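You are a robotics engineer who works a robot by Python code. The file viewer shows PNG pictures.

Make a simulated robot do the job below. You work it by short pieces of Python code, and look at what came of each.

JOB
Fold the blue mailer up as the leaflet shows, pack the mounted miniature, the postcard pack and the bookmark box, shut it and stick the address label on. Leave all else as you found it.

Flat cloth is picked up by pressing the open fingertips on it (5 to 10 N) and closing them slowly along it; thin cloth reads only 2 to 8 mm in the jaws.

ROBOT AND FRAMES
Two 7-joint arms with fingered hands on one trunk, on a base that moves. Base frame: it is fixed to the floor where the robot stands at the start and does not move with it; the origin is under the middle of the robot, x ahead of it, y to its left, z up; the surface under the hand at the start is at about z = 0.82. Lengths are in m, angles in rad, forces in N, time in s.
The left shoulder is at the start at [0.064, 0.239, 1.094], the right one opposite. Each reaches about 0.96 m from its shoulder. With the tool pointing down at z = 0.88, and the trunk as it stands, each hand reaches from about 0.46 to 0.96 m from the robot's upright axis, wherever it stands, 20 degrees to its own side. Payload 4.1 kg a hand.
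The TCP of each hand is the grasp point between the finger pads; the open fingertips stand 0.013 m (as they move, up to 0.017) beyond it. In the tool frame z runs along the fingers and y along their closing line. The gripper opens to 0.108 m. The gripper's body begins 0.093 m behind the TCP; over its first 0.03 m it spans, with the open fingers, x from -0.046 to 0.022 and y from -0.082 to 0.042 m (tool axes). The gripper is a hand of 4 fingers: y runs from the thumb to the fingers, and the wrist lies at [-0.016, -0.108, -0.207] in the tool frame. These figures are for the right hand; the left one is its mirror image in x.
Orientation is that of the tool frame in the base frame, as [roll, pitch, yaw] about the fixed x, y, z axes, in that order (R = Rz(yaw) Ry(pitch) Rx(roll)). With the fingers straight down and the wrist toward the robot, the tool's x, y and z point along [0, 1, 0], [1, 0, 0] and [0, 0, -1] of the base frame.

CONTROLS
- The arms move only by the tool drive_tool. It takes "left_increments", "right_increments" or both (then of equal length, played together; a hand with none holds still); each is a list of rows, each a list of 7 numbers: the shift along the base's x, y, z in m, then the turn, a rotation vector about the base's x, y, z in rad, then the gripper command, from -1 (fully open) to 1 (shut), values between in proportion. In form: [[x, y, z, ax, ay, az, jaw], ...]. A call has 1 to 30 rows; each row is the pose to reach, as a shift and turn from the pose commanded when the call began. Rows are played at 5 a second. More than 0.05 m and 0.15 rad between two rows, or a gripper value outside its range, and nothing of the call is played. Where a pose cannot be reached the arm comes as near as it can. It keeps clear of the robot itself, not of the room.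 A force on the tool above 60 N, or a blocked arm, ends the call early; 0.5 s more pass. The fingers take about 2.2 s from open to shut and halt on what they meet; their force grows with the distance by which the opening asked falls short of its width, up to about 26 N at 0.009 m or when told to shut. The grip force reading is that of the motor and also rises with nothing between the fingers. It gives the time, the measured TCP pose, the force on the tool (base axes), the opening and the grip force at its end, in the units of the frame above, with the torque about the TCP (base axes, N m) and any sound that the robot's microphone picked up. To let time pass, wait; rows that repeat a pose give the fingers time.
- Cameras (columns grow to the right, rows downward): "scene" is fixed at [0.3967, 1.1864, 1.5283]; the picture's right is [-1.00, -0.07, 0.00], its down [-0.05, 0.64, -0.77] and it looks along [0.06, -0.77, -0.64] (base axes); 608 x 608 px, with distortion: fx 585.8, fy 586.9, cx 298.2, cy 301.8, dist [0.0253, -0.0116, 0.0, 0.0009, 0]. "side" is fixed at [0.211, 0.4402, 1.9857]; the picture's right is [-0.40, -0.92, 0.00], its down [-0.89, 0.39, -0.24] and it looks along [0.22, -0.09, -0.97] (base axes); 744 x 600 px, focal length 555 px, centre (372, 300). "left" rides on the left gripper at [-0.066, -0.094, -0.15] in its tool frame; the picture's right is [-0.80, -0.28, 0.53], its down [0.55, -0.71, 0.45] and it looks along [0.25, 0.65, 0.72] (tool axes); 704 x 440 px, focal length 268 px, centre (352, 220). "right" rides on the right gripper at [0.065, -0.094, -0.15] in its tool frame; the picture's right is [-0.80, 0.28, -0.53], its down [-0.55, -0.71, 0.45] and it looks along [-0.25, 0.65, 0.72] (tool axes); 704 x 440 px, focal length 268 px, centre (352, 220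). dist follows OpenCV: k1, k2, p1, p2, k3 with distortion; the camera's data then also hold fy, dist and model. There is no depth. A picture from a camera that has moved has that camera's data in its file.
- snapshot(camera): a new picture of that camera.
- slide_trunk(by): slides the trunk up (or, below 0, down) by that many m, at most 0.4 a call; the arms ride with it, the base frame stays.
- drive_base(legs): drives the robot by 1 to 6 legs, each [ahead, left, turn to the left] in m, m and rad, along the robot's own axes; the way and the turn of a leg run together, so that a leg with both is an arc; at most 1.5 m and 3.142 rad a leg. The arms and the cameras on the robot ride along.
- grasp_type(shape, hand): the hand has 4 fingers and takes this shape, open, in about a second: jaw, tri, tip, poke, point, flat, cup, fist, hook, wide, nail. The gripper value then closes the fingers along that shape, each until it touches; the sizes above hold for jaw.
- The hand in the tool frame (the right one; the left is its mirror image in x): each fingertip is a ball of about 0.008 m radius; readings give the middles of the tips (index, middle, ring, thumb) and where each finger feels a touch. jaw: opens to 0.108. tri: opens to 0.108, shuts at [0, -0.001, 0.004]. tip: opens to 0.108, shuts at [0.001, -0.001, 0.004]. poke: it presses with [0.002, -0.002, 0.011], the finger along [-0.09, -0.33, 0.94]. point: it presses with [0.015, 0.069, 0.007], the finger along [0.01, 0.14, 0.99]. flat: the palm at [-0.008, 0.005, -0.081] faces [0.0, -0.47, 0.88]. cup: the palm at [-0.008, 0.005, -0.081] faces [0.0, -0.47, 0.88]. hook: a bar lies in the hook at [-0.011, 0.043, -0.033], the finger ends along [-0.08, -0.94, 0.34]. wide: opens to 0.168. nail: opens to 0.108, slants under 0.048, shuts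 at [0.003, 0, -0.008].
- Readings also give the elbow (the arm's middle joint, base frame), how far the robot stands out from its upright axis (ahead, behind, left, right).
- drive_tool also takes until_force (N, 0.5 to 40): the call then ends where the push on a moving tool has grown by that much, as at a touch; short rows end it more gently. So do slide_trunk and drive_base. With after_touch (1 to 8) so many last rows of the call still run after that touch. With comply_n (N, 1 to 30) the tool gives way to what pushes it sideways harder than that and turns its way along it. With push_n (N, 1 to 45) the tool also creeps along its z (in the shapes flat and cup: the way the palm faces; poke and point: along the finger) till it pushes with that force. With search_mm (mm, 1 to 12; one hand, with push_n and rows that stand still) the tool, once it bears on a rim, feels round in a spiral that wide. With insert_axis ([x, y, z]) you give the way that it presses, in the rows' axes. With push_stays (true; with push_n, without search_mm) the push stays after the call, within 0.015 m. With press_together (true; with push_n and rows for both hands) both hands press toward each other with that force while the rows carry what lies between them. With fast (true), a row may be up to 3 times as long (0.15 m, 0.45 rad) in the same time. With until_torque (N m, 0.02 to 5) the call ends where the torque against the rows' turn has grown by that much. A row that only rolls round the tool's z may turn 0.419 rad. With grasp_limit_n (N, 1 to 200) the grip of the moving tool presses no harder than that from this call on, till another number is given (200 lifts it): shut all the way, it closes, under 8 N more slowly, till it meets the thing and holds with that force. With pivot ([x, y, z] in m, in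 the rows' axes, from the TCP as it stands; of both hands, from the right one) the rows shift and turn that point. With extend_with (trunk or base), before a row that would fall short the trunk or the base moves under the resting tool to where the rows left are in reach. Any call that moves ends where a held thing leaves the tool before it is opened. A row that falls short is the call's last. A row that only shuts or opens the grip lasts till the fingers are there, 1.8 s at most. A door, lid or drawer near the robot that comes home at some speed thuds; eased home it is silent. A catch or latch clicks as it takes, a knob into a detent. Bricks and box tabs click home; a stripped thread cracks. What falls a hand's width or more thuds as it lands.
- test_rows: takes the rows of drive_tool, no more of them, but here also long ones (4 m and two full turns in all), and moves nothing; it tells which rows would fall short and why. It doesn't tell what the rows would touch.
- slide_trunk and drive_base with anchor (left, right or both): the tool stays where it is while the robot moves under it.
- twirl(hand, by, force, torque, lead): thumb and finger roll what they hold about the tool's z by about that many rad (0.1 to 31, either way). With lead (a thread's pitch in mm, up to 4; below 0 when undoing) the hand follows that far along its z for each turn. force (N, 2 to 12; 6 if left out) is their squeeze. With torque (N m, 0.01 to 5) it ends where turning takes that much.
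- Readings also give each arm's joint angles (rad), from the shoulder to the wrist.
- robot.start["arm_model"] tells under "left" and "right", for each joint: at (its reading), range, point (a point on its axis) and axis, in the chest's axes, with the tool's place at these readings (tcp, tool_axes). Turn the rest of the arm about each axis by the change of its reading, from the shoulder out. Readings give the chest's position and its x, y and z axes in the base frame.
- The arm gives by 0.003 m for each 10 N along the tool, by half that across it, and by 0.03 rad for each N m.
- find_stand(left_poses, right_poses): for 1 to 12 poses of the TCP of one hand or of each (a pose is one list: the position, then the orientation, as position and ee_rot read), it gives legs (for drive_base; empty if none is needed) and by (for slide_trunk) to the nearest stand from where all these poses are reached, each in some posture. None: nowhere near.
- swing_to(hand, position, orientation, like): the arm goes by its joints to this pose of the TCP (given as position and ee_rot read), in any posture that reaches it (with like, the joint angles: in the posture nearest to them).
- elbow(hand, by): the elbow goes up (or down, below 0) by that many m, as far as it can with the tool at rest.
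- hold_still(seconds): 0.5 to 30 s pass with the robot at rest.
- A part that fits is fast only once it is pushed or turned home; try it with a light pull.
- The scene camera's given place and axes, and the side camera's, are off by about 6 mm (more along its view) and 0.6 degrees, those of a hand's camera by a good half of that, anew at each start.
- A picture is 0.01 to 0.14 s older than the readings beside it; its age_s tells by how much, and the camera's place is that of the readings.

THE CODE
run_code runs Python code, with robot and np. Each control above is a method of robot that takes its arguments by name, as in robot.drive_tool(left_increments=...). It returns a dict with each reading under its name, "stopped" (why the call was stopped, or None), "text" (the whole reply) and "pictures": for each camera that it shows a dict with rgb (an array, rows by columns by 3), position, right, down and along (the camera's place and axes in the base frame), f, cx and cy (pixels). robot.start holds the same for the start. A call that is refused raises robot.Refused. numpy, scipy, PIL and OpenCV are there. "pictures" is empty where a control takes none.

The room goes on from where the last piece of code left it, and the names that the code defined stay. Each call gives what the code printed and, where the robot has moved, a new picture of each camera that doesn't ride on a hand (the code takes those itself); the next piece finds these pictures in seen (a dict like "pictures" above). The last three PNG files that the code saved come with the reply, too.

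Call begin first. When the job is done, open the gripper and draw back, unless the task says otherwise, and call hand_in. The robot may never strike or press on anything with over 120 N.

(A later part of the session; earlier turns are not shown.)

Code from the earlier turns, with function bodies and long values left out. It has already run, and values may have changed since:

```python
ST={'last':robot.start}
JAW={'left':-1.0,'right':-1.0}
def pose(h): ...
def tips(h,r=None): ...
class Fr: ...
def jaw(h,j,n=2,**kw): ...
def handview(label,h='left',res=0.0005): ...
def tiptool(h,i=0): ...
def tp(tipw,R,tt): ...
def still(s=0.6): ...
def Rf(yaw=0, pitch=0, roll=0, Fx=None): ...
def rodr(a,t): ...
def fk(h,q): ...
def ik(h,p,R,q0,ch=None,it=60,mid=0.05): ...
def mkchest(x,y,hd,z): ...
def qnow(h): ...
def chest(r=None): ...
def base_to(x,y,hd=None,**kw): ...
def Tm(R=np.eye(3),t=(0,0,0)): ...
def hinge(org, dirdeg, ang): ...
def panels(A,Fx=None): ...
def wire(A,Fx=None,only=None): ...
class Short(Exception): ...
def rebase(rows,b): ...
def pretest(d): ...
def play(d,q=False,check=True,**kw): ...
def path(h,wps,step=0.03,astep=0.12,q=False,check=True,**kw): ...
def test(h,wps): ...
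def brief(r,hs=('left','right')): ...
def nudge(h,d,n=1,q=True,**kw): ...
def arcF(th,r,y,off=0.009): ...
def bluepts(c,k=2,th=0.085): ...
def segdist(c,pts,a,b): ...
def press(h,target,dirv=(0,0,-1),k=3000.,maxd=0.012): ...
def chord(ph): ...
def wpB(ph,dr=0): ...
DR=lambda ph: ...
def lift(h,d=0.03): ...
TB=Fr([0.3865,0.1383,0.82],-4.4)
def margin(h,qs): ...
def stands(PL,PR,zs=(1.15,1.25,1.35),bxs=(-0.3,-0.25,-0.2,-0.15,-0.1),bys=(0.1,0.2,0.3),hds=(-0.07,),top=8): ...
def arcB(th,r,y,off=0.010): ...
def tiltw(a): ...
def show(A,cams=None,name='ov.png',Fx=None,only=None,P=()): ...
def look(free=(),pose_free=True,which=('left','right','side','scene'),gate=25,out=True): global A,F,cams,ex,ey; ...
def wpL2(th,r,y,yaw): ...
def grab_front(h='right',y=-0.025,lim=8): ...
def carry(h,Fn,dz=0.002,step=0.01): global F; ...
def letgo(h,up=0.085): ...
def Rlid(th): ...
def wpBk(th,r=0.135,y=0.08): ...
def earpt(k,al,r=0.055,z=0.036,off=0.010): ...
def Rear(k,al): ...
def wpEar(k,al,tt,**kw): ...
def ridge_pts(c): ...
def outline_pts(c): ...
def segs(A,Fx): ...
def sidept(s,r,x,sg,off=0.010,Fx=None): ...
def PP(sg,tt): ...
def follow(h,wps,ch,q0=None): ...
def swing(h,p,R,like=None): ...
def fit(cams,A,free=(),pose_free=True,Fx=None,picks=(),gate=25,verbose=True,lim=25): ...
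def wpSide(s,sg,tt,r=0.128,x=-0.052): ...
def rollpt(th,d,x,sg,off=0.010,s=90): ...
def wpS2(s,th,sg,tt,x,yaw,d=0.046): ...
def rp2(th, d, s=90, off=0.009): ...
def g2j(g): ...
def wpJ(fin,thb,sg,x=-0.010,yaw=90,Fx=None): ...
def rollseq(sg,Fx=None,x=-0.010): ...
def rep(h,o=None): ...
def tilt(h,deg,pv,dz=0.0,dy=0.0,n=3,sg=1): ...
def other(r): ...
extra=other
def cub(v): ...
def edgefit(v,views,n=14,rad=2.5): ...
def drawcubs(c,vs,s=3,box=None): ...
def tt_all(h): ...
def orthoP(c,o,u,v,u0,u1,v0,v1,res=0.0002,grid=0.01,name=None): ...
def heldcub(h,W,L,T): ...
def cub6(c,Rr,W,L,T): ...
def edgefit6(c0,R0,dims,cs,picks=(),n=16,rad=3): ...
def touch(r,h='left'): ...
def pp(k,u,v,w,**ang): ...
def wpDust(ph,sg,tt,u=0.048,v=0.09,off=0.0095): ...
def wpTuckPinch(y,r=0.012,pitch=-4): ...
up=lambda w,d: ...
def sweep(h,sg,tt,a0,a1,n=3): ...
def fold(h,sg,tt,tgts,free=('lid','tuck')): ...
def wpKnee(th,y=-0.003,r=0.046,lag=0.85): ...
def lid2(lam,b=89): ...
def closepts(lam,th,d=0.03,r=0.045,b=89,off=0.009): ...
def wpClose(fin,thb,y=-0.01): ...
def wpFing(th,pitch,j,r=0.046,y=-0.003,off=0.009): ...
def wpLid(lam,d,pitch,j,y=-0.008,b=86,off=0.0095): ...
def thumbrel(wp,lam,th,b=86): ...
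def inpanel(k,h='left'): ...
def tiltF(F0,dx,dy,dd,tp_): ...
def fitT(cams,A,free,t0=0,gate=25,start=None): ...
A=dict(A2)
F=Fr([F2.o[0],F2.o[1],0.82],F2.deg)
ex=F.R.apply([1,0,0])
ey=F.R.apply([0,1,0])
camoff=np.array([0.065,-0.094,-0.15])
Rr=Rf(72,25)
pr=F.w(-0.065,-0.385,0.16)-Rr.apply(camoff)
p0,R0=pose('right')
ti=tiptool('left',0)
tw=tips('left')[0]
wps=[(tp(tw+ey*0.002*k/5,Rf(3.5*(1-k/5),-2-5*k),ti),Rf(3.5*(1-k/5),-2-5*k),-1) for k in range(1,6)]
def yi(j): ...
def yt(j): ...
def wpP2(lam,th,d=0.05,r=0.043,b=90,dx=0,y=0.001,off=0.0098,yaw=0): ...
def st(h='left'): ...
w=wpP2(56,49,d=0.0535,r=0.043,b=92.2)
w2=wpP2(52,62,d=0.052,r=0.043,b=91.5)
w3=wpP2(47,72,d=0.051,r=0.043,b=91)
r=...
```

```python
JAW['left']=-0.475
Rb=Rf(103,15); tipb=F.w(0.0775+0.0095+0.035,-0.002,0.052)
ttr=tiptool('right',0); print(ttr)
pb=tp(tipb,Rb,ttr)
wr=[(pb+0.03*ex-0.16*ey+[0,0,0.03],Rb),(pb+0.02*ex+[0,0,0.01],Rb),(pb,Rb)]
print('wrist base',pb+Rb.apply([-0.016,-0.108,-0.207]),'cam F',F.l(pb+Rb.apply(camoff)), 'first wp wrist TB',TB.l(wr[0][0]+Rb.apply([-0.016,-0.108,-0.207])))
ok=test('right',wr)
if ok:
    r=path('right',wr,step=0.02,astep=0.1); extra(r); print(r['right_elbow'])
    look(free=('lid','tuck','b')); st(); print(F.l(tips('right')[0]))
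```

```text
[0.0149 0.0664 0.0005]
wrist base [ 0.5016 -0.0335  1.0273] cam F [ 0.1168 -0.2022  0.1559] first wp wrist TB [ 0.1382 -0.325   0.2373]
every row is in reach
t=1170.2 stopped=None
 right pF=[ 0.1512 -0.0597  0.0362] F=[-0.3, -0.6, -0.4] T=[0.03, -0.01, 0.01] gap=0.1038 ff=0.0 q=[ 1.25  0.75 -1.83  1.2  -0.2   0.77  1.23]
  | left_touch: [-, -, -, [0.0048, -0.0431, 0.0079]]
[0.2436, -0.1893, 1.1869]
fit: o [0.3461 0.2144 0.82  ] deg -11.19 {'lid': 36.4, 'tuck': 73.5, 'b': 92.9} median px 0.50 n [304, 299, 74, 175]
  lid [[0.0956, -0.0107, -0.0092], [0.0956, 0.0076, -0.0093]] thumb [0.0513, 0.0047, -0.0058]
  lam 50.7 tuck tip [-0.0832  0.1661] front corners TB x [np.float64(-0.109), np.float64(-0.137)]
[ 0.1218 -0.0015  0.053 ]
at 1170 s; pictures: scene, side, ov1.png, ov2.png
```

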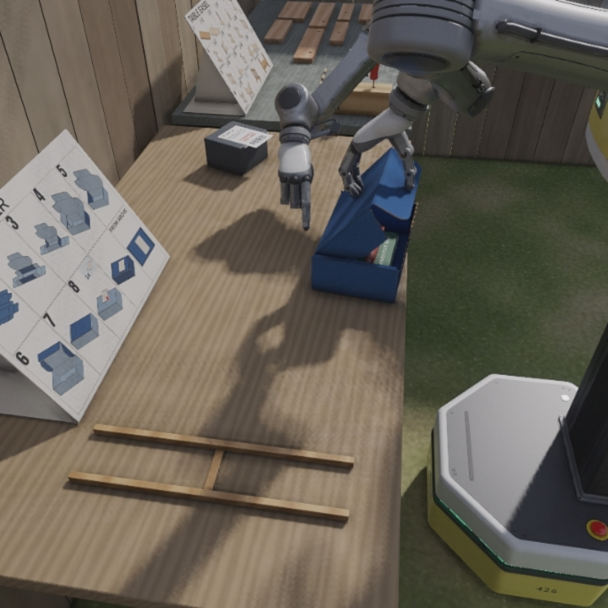

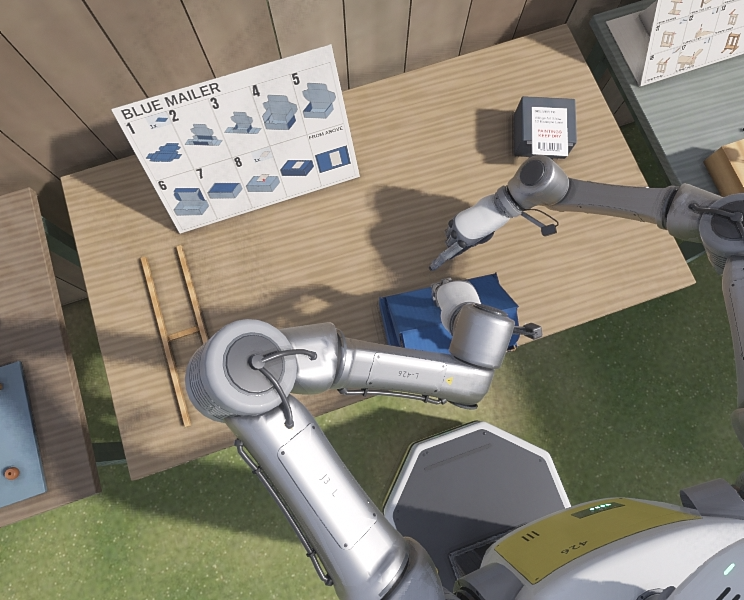

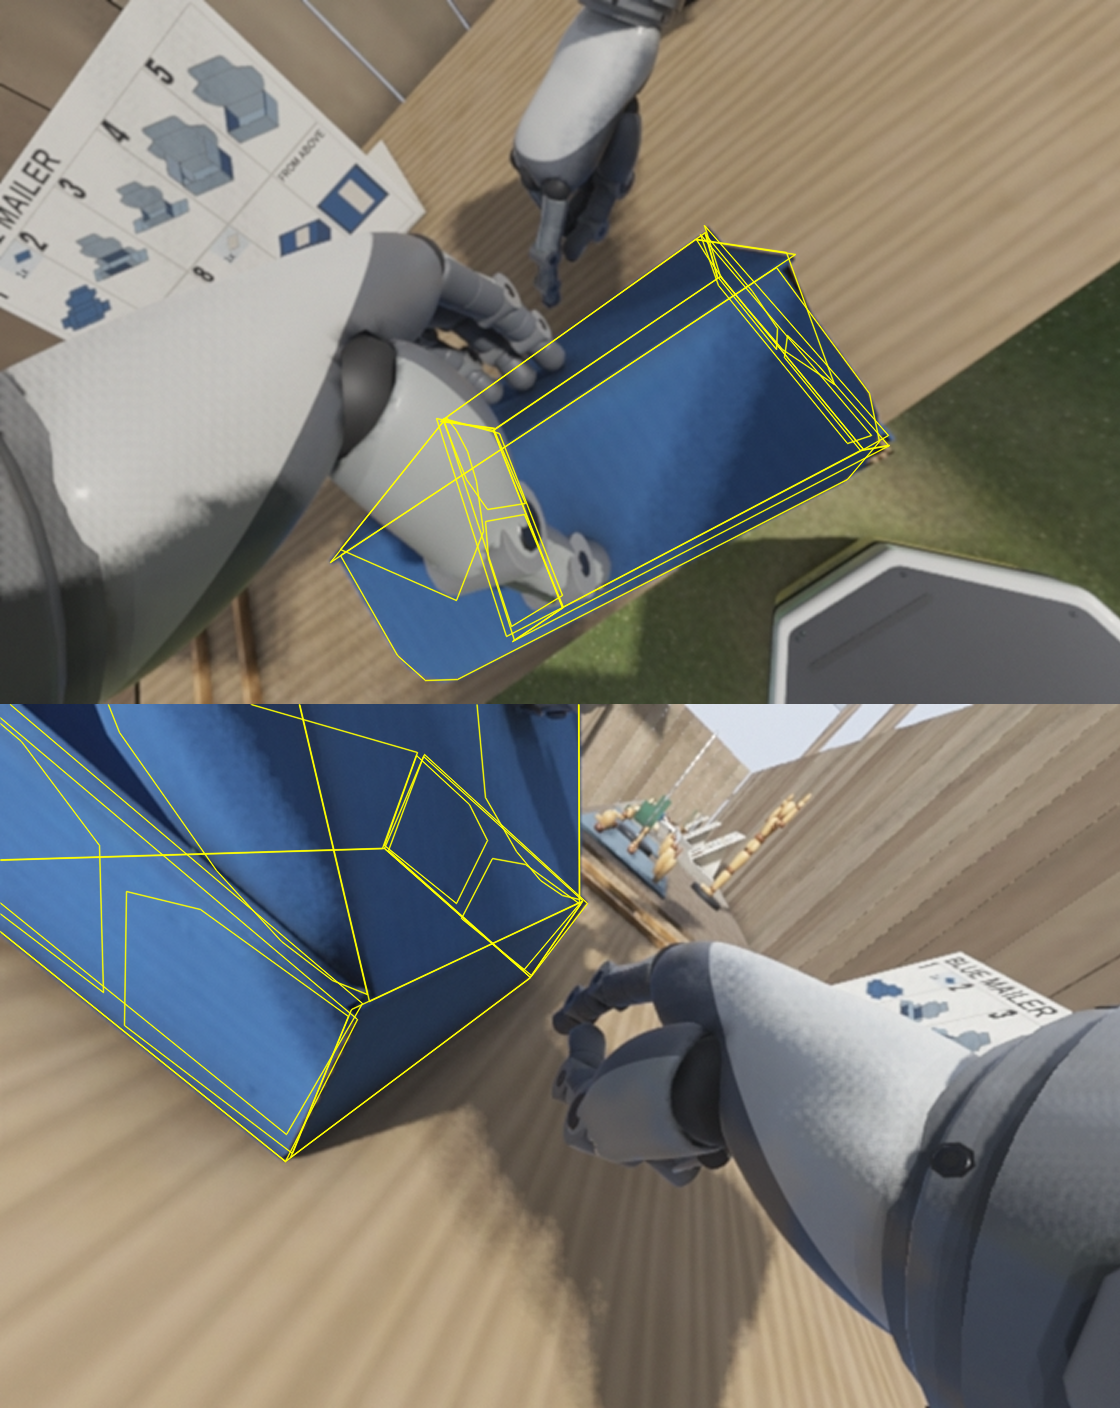

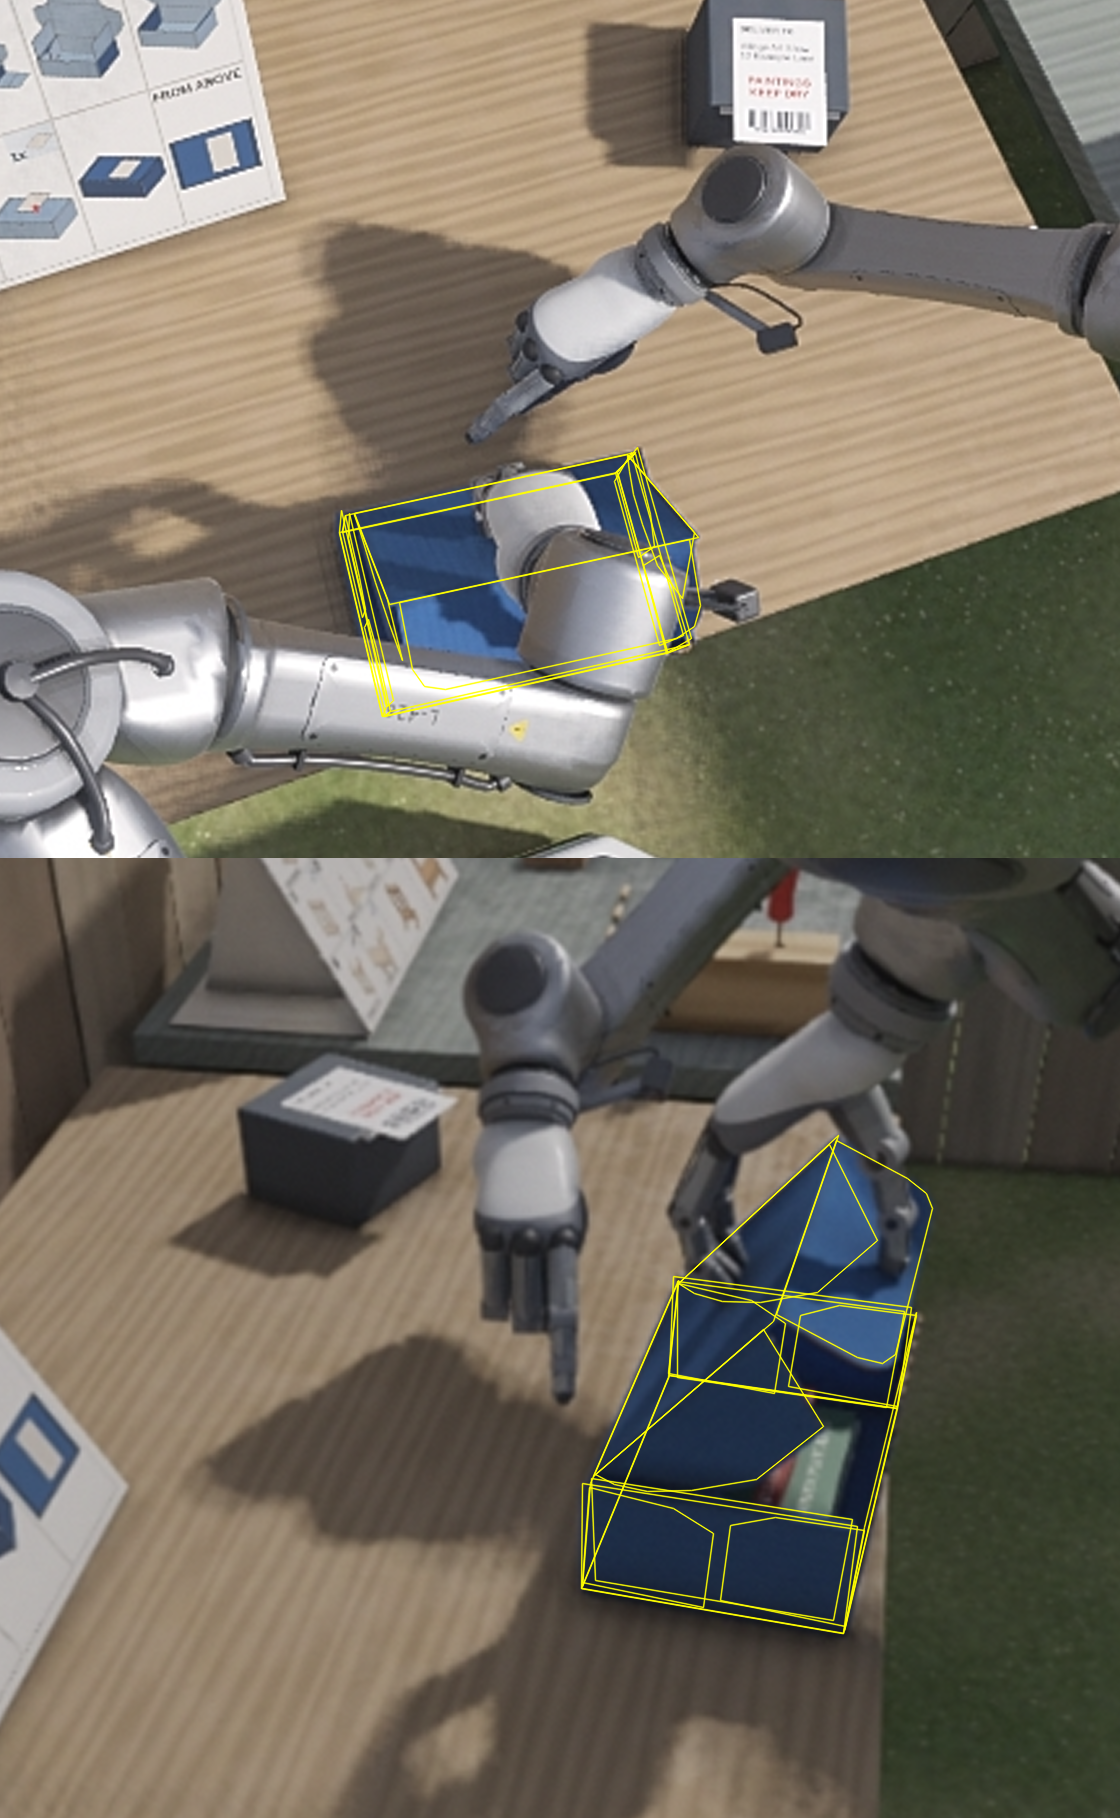

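```python
from scipy.optimize import brentq
def wpP3(lam,th,r=0.048,b=90,dx=0,y=0.001,offT=0.007,offF=0.0098,yaw=0):
    tf=np.mean([tiptool('left',0),tiptool('left',1)],0)[1:]; tt=tiptool('left',3)[1:]; L=np.linalg.norm(tf-tt)
    thb=closepts(lam,th,0.05,r,b,offT)[1]
    d=brentq(lambda d:np.linalg.norm(closepts(lam,th,d,r,b,offF)[0]-thb)-L,0.0,0.14)
    fin=closepts(lam,th,d,r,b,offF)[0]; v=fin-thb
    pit=np.degrees(np.arctan2(v[1],v[0])+np.arctan2((tf-tt)[1],(tf-tt)[0])); R=Rf(yaw,pit)
    wpP3.info=(round(d,4),round(pit,1))
    return (F.w(thb[0]+dx,y,thb[1])-R.apply([0,tt[0],tt[1]]),R)
w=wpP3(50.7,73.5,0.051,92.9); print(F.l(w[0]),F.l(pose('left')[0]),wpP3.info,np.degrees((Rf(0,0).inv()*pose('left')[1]).as_rotvec()))
W=[]
for a in ((46,80,0.049,91.5),(40,87,0.047,90)):
    W.append(wpP3(*a)); print(wpP3.info)
test('left',W+[wpP3(35,92,0.046,88,0.03),wpP3(22,100,0.045,88,0.035)]); print(wpP3.info)
for ww in W:
    r=path('left',[ww],step=0.003,astep=0.04,q=True); extra(r); print(np.round(F.R.inv().apply(r['left_force']),1),touch(r), np.round(ST['last']['left_fingertips'],4)[:,1])
A['lid']=180-40-90; A['b']=90; A['tuck']=87
look(free=('lid','tuck','b')); st(); print(F.l(tips('right')[0]))
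```

```text
[-0.0241  0.001   0.172 ] [-0.0239 -0.0008  0.171 ] (0.053, np.float64(-13.3)) [13.2118  0.0957  0.8266]
(0.0587, np.float64(-8.5))
(0.065, np.float64(-2.8))
every row is in reach
(0.0762, np.float64(14.4))
[-1.2 -2.1  1.1] ['[-, -, -, [0.0045, -0.0428, 0.0074]]'] [ 0.0466  0.0464  0.0477 -0.048 ]
[-2.2  0.4  2.6] ['[-, -, -, [0.0049, -0.042, 0.0075]]'] [ 0.0466  0.0464  0.0477 -0.0473]
fit: o [0.3465 0.2143 0.82  ] deg -10.93 {'lid': 46.9, 'tuck': 88.5, 'b': 91.7} median px 0.60 n [425, 292, 107, 148]
  lid [[0.0839, -0.0081, -0.0087], [0.084, 0.0102, -0.0086]] thumb [0.0489, 0.0061, -0.0074]
  lam 41.4 tuck tip [-0.0829  0.1259] front corners TB x [np.float64(-0.109), np.float64(-0.136)]
[ 0.1212 -0.0018  0.0531]
at 1173 s; pictures: scene, side, ov1.png, ov2.png
```

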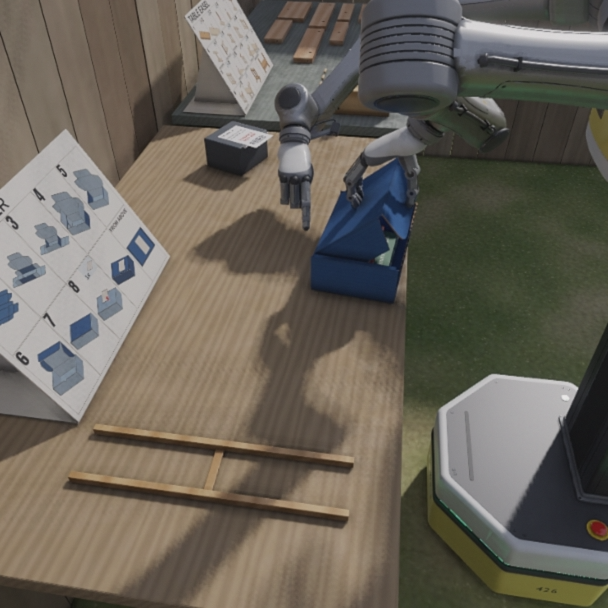

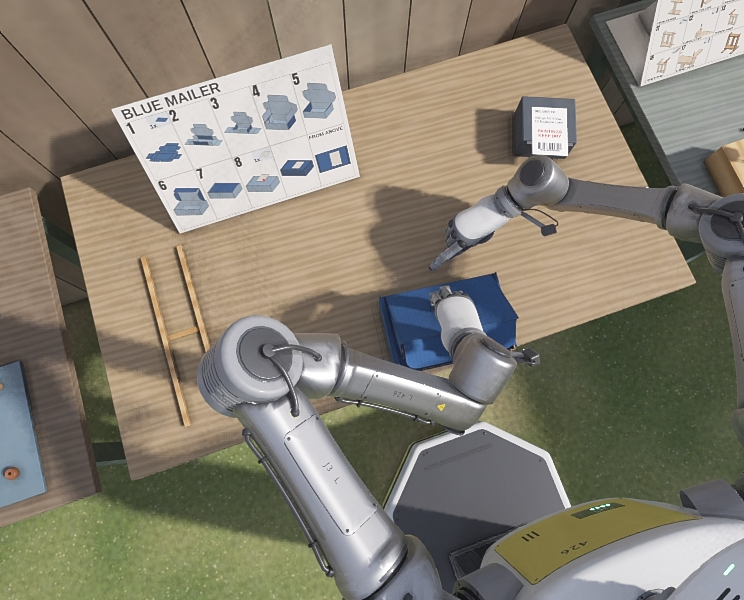

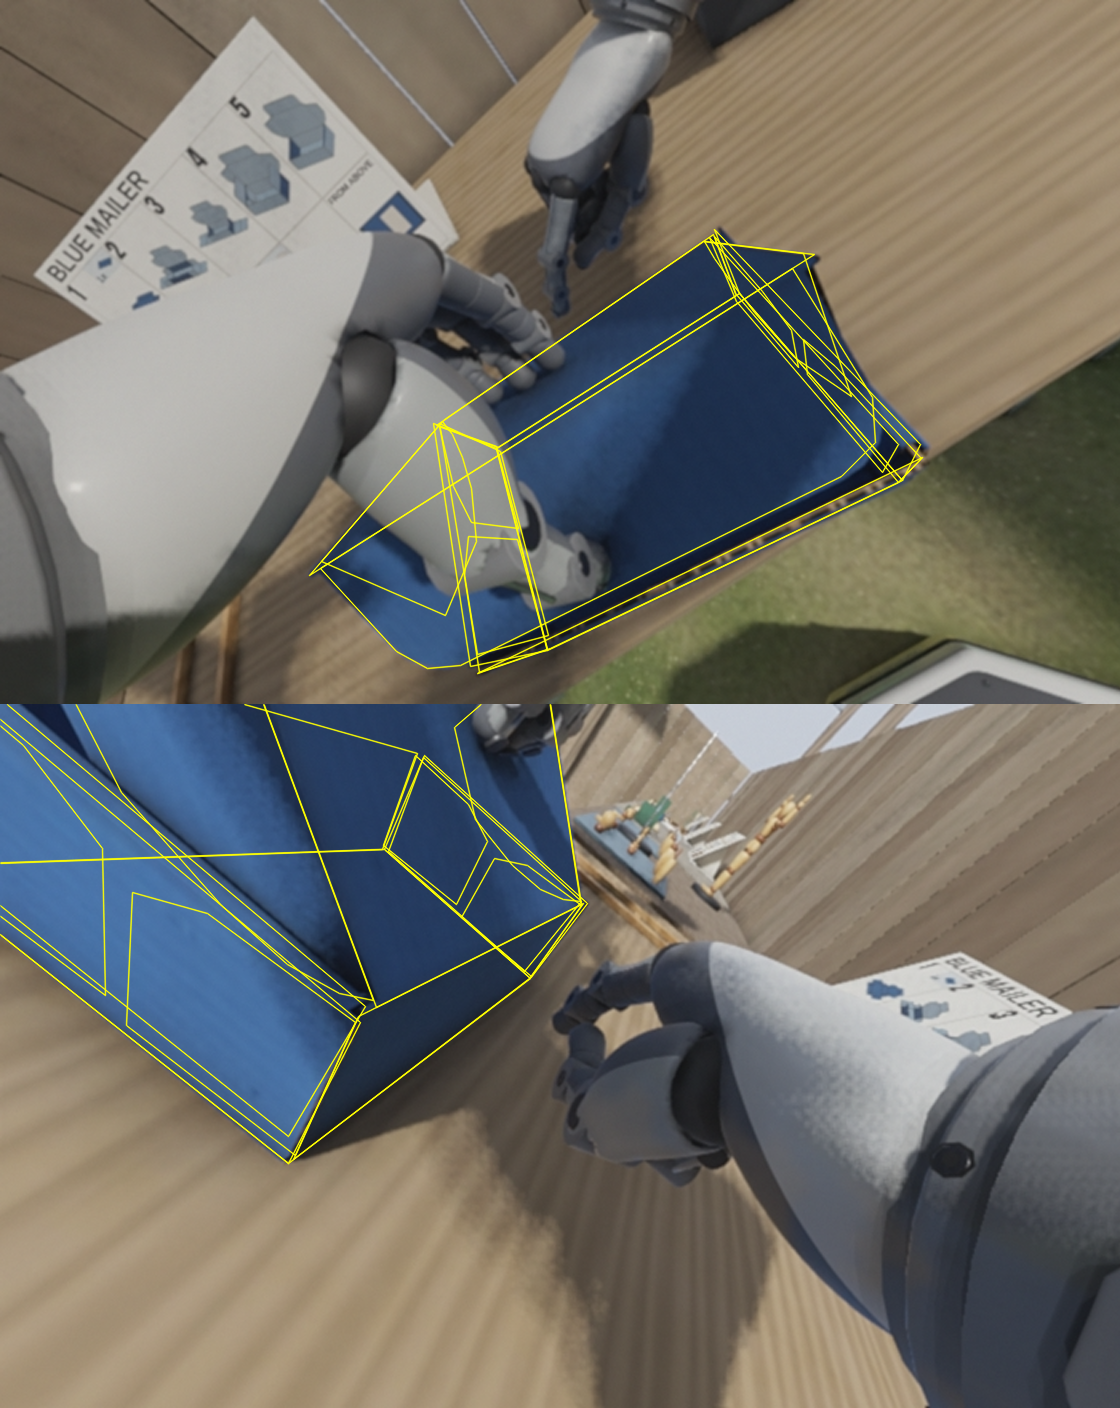

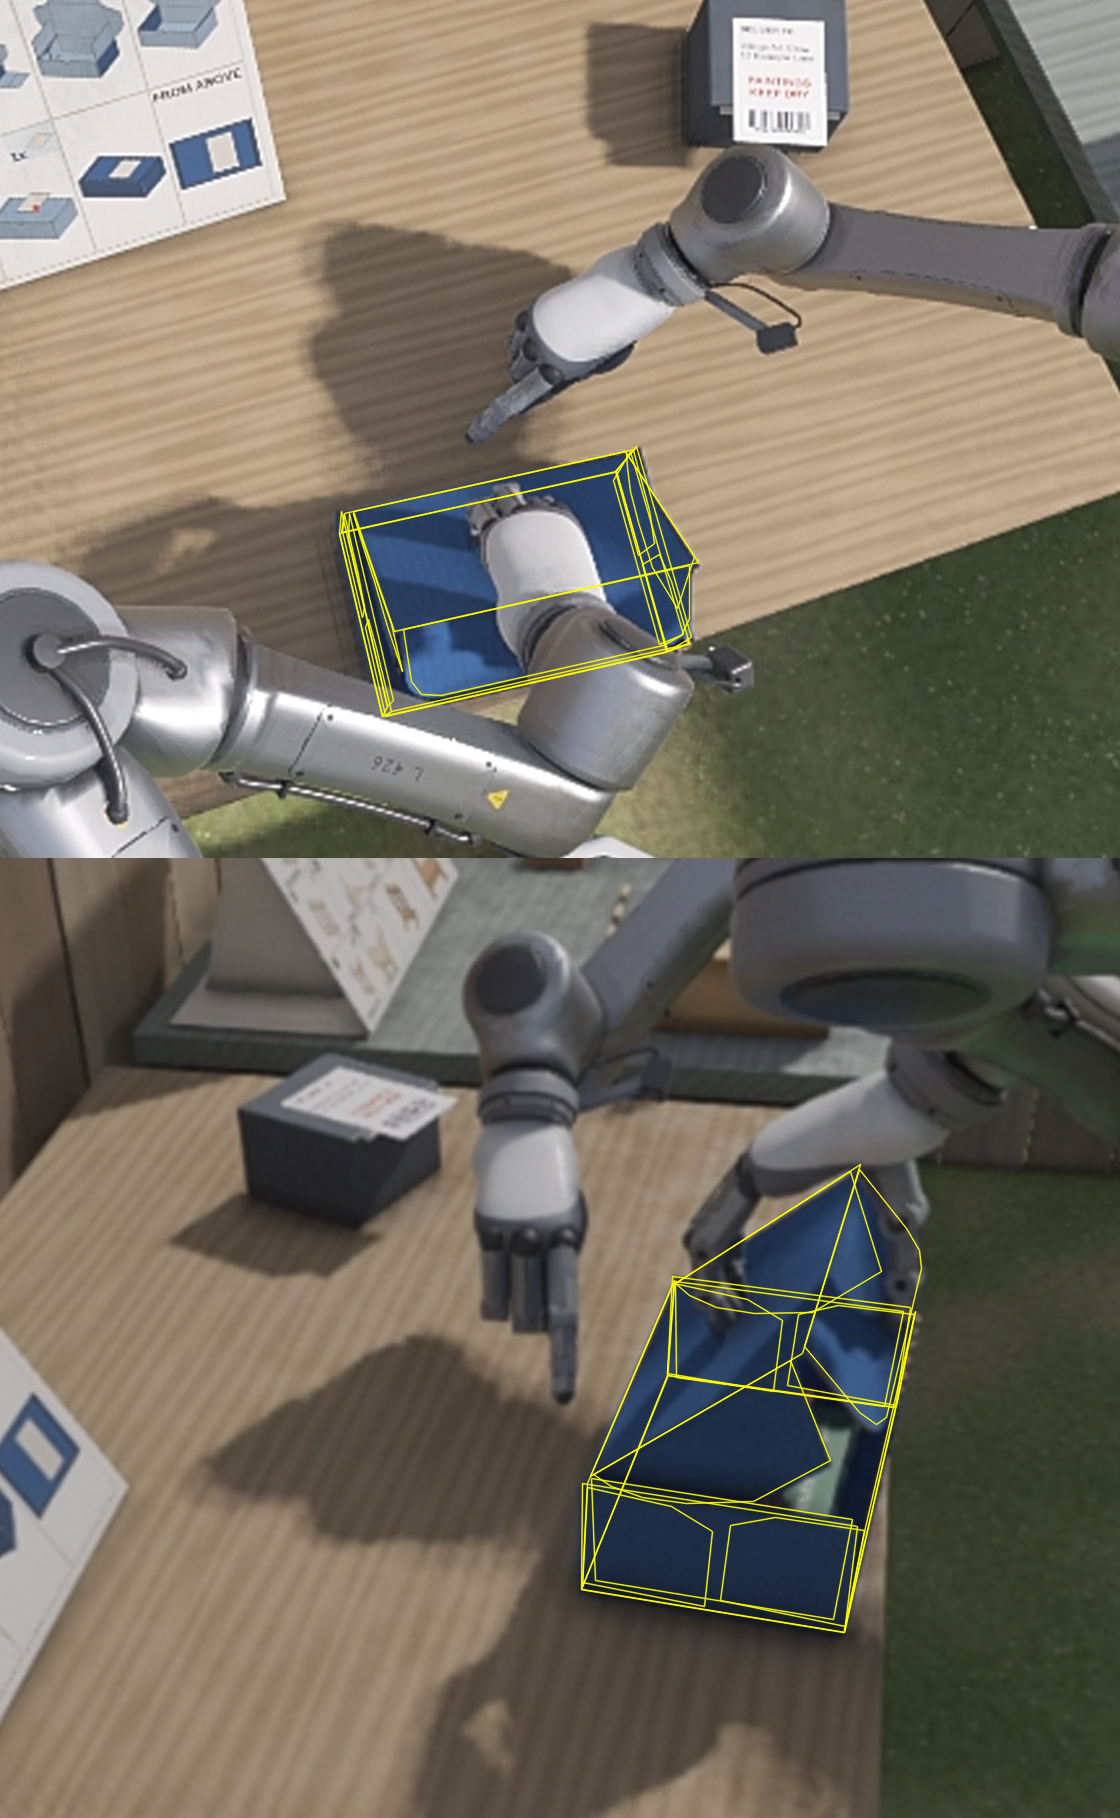

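```python
def stepclose(lam,th,r,b,dx,out=True,y=0.001,offF=0.0098):
    w=wpP3(lam,th,r,b,dx,y=y,offF=offF); print('d,pitch',wpP3.info)
    rr=path('left',[w],step=0.003,astep=0.04,q=True); extra(rr); rr=still(0.5)
    print('L',np.round(F.R.inv().apply(rr['left_force']),1),touch(rr),'R',np.round(F.R.inv().apply(rr['right_force']),1),touch(rr,'right'))
    A['lid']=180-lam-b; A['b']=b; A['tuck']=th
    look(free=('lid','tuck','b'),out=out); st(); print('  backstop',F.l(tips('right')[0]))
stepclose(33,92,0.047,89,0.010,y=-0.002)
```

```text
d,pitch (0.0691, np.float64(5.2))
L [-1.9  0.5  2.7] ['[[-0.0087, 0.0413, 0.009], -, -, [0.0046, -0.0433, 0.0057]]'] R [-0.4 -0.1 -0.2] []
fit: o [0.3491 0.2113 0.82  ] deg -11.33 {'lid': 68.2, 'tuck': 84.9, 'b': 79.8} median px 1.14 n [600, 259, 128, 124]
  lid [[0.0862, -0.0078, -0.009], [0.0851, 0.0116, -0.0099]] thumb [0.0468, 0.0064, -0.009]
  lam 32.0 tuck tip [-0.0766  0.1007] front corners TB x [np.float64(-0.105), np.float64(-0.134)]
  backstop [0.1181 0.0015 0.053 ]
at 1176 s; pictures: scene, side, ov1.png, ov2.png
```

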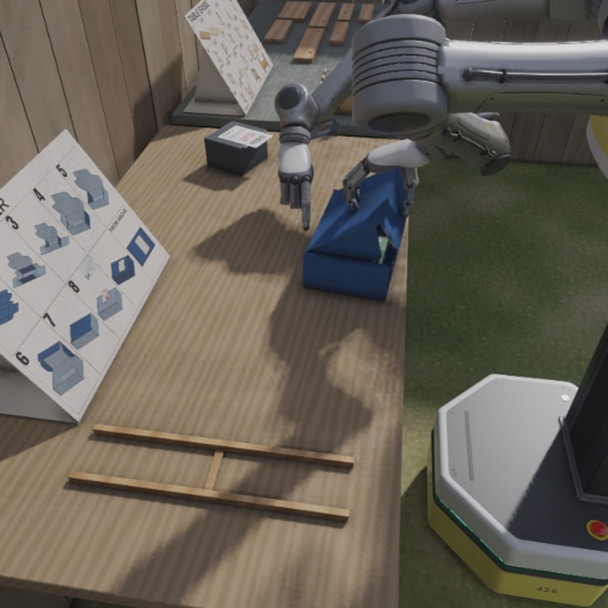

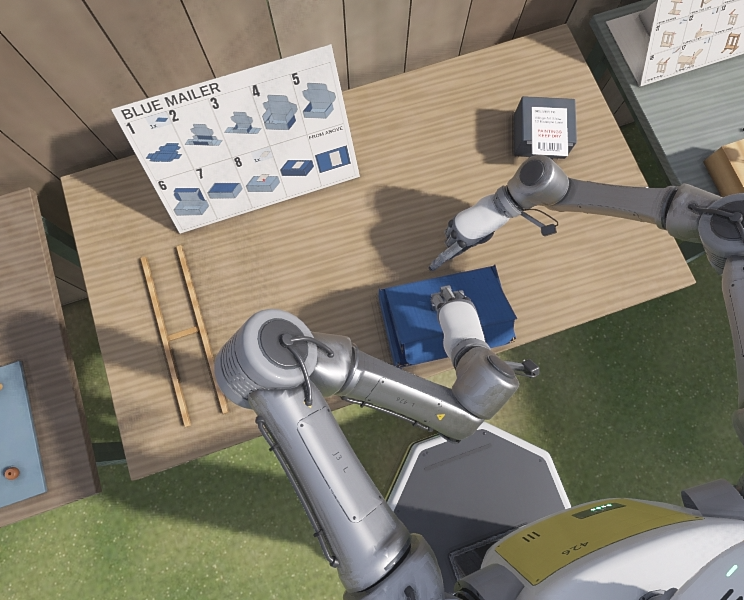

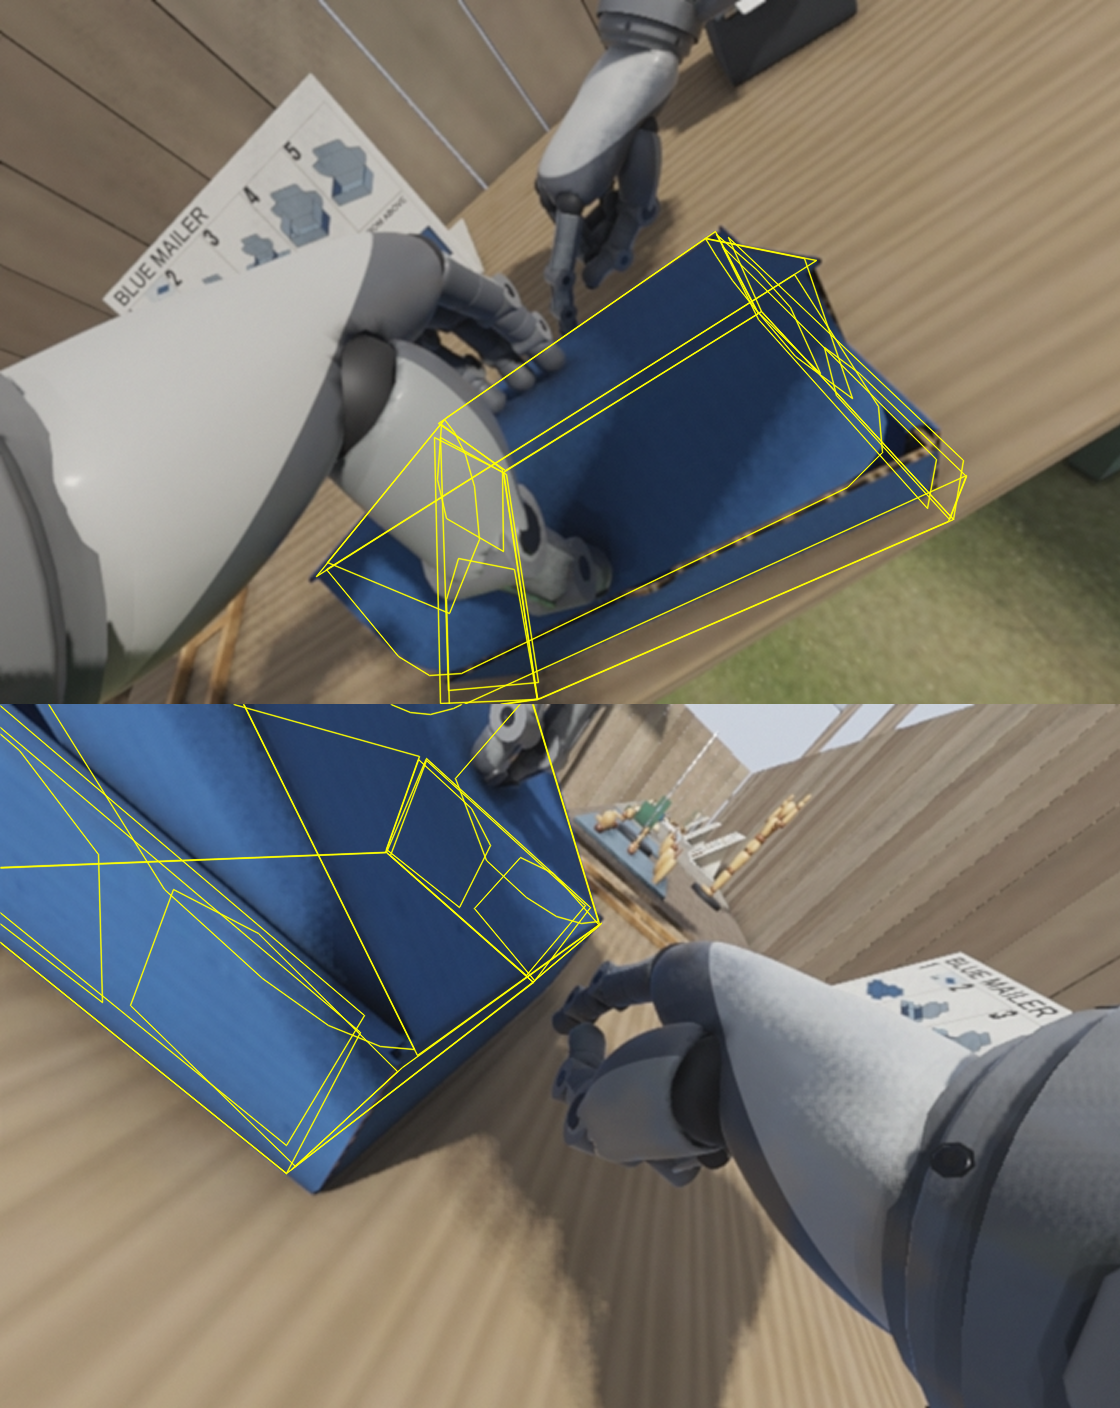

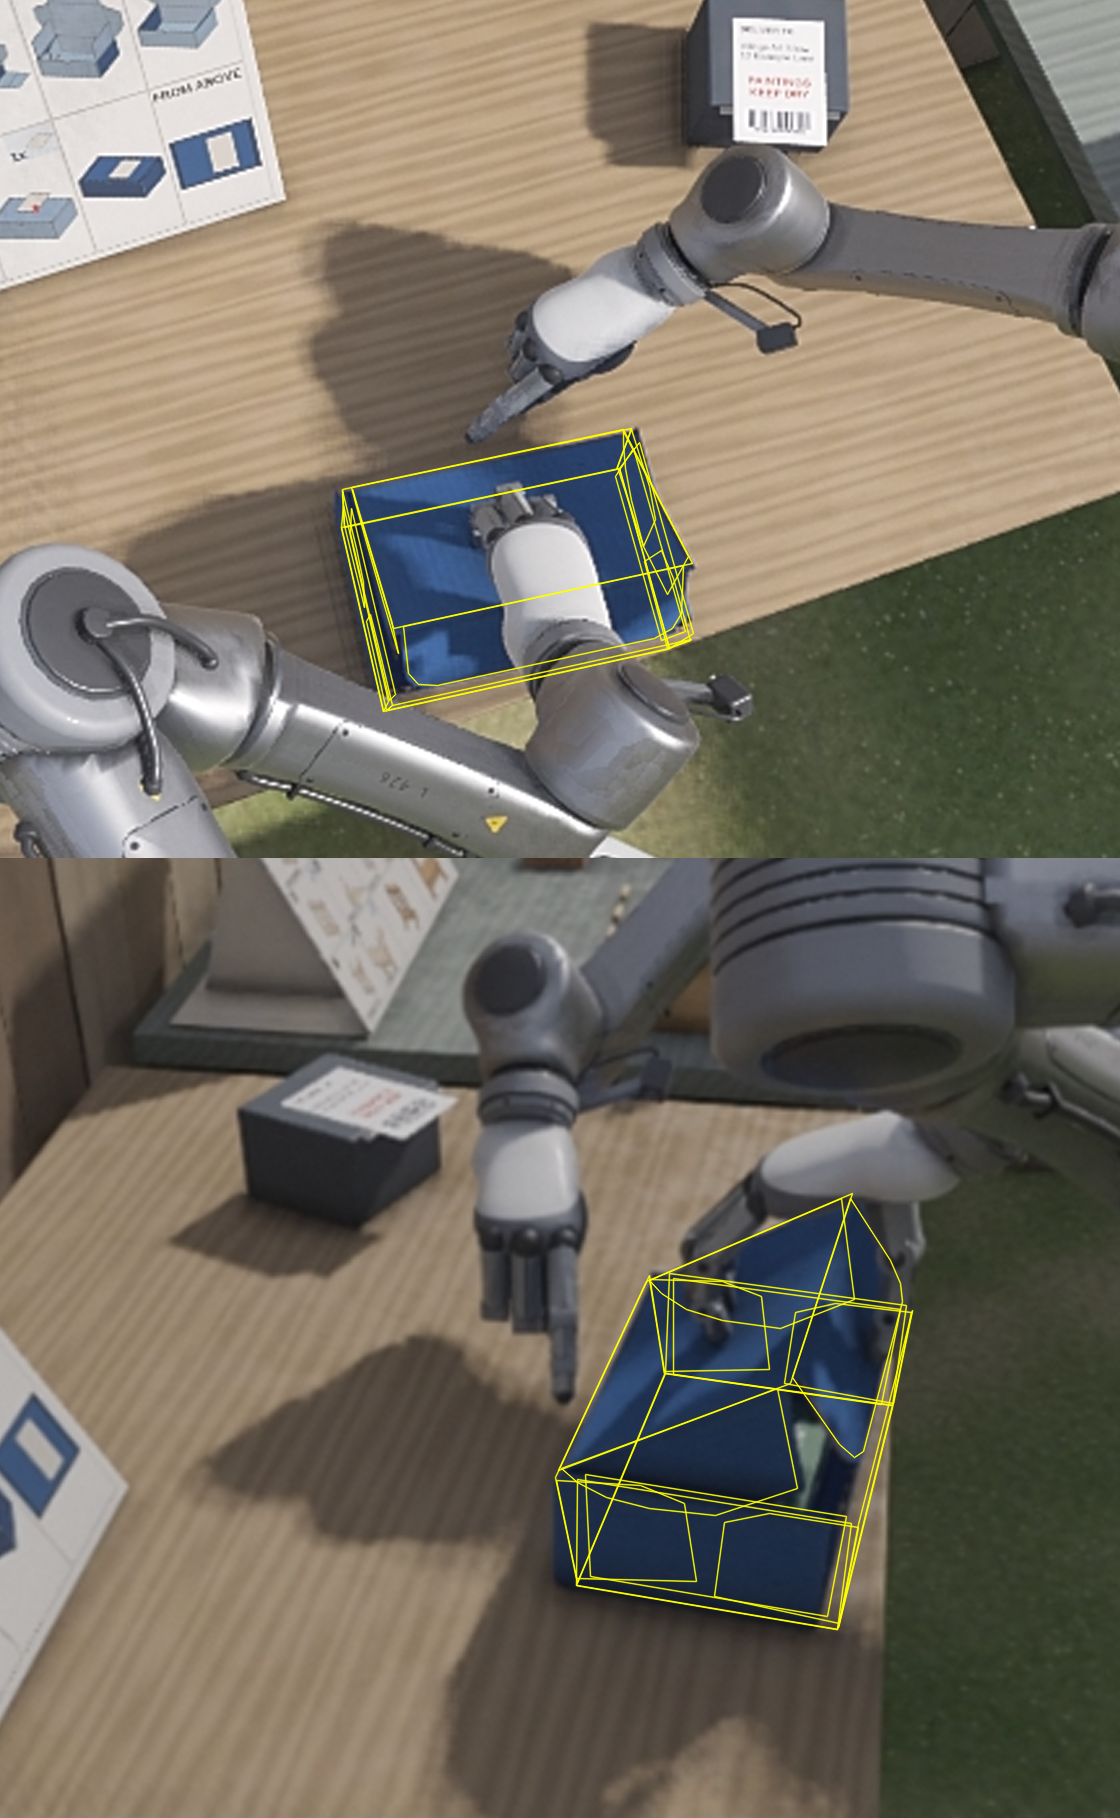

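```python
def shiftF(dx,dy=0,dd=0):
    global F,ex,ey
    F=Fr(F.w(dx,dy,0),F.deg+dd); ex=F.R.apply([1,0,0]); ey=F.R.apply([0,1,0])
shiftF(0.015); A['b']=91; A['lid']=57; A['tuck']=85
look(free=('lid','tuck'),out=False); look(free=('lid','tuck','b'),gate=12,out=False); st(); print('  backstop',F.l(tips('right')[0]))
def stepclose(lam,th,r,b,dx,out=True,y=0.001,offF=0.0098,dF=None,offT=0.0085):
    w=wpP3(lam,th,r,b,dx,y=y,offF=offF,offT=offT); print('d,pitch',wpP3.info)
    rr=path('left',[w],step=0.003,astep=0.04,q=True); extra(rr); rr=still(0.5)
    print('L',np.round(F.R.inv().apply(rr['left_force']),1),touch(rr),'R',np.round(F.R.inv().apply(rr['right_force']),1),touch(rr,'right'))
    A['lid']=180-lam-b; A['b']=b; A['tuck']=th; shiftF(dx if dF is None else dF)
    look(free=('lid','tuck'),out=False); look(free=('lid','tuck','b'),gate=12,out=out); st(); print('  backstop',F.l(tips('right')[0]))
gapb=F.l(tips('right')[0])[0]-0.0775-0.0085; print(gapb)
stepclose(32,90,0.047,91,gapb,y=-0.001)
```

```text
fit: o [0.3617 0.2088 0.82  ] deg -11.16 {'lid': 57.0, 'tuck': 84.9} median px 0.57 n [600, 271, 128, 122]
fit: o [0.3619 0.2088 0.82  ] deg -11.30 {'lid': 55.5, 'tuck': 86.1, 'b': 92.1} median px 0.53 n [601, 270, 128, 122]
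  lid [[0.083, -0.0078, -0.0091], [0.0819, 0.0116, -0.01]] thumb [0.0468, 0.0064, -0.0064]
  lam 32.4 tuck tip [-0.0915  0.1021] front corners TB x [np.float64(-0.093), np.float64(-0.121)]
  backstop [0.1051 0.0014 0.053 ]
0.01905894130782889
d,pitch (0.0673, np.float64(6.6))
L [-1.6  0.5  1.5] ['[-, -, -, [0.0055, -0.0441, 0.0063]]'] R [1.2 0.6 0.6] ['[[0.0202, 0.0694, 0.0007], -, -, -]']
fit: o [0.382  0.2038 0.82  ] deg -11.81 {'lid': 57.1, 'tuck': 88.8} median px 0.65 n [537, 245, 122, 131]
fit: o [0.3823 0.2037 0.82  ] deg -11.82 {'lid': 56.2, 'tuck': 89.6, 'b': 91.7} median px 0.65 n [534, 233, 122, 158]
  lid [[0.0816, -0.0077, -0.01], [0.0823, 0.0115, -0.0105]] thumb [0.047, 0.0071, -0.0088]
  lam 32.0 tuck tip [-0.0877  0.0988] front corners TB x [np.float64(-0.071), np.float64(-0.101)]
  backstop [0.0847 0.0037 0.0542]
at 1178 s; pictures: scene, side, ov1.png, ov2.png
```

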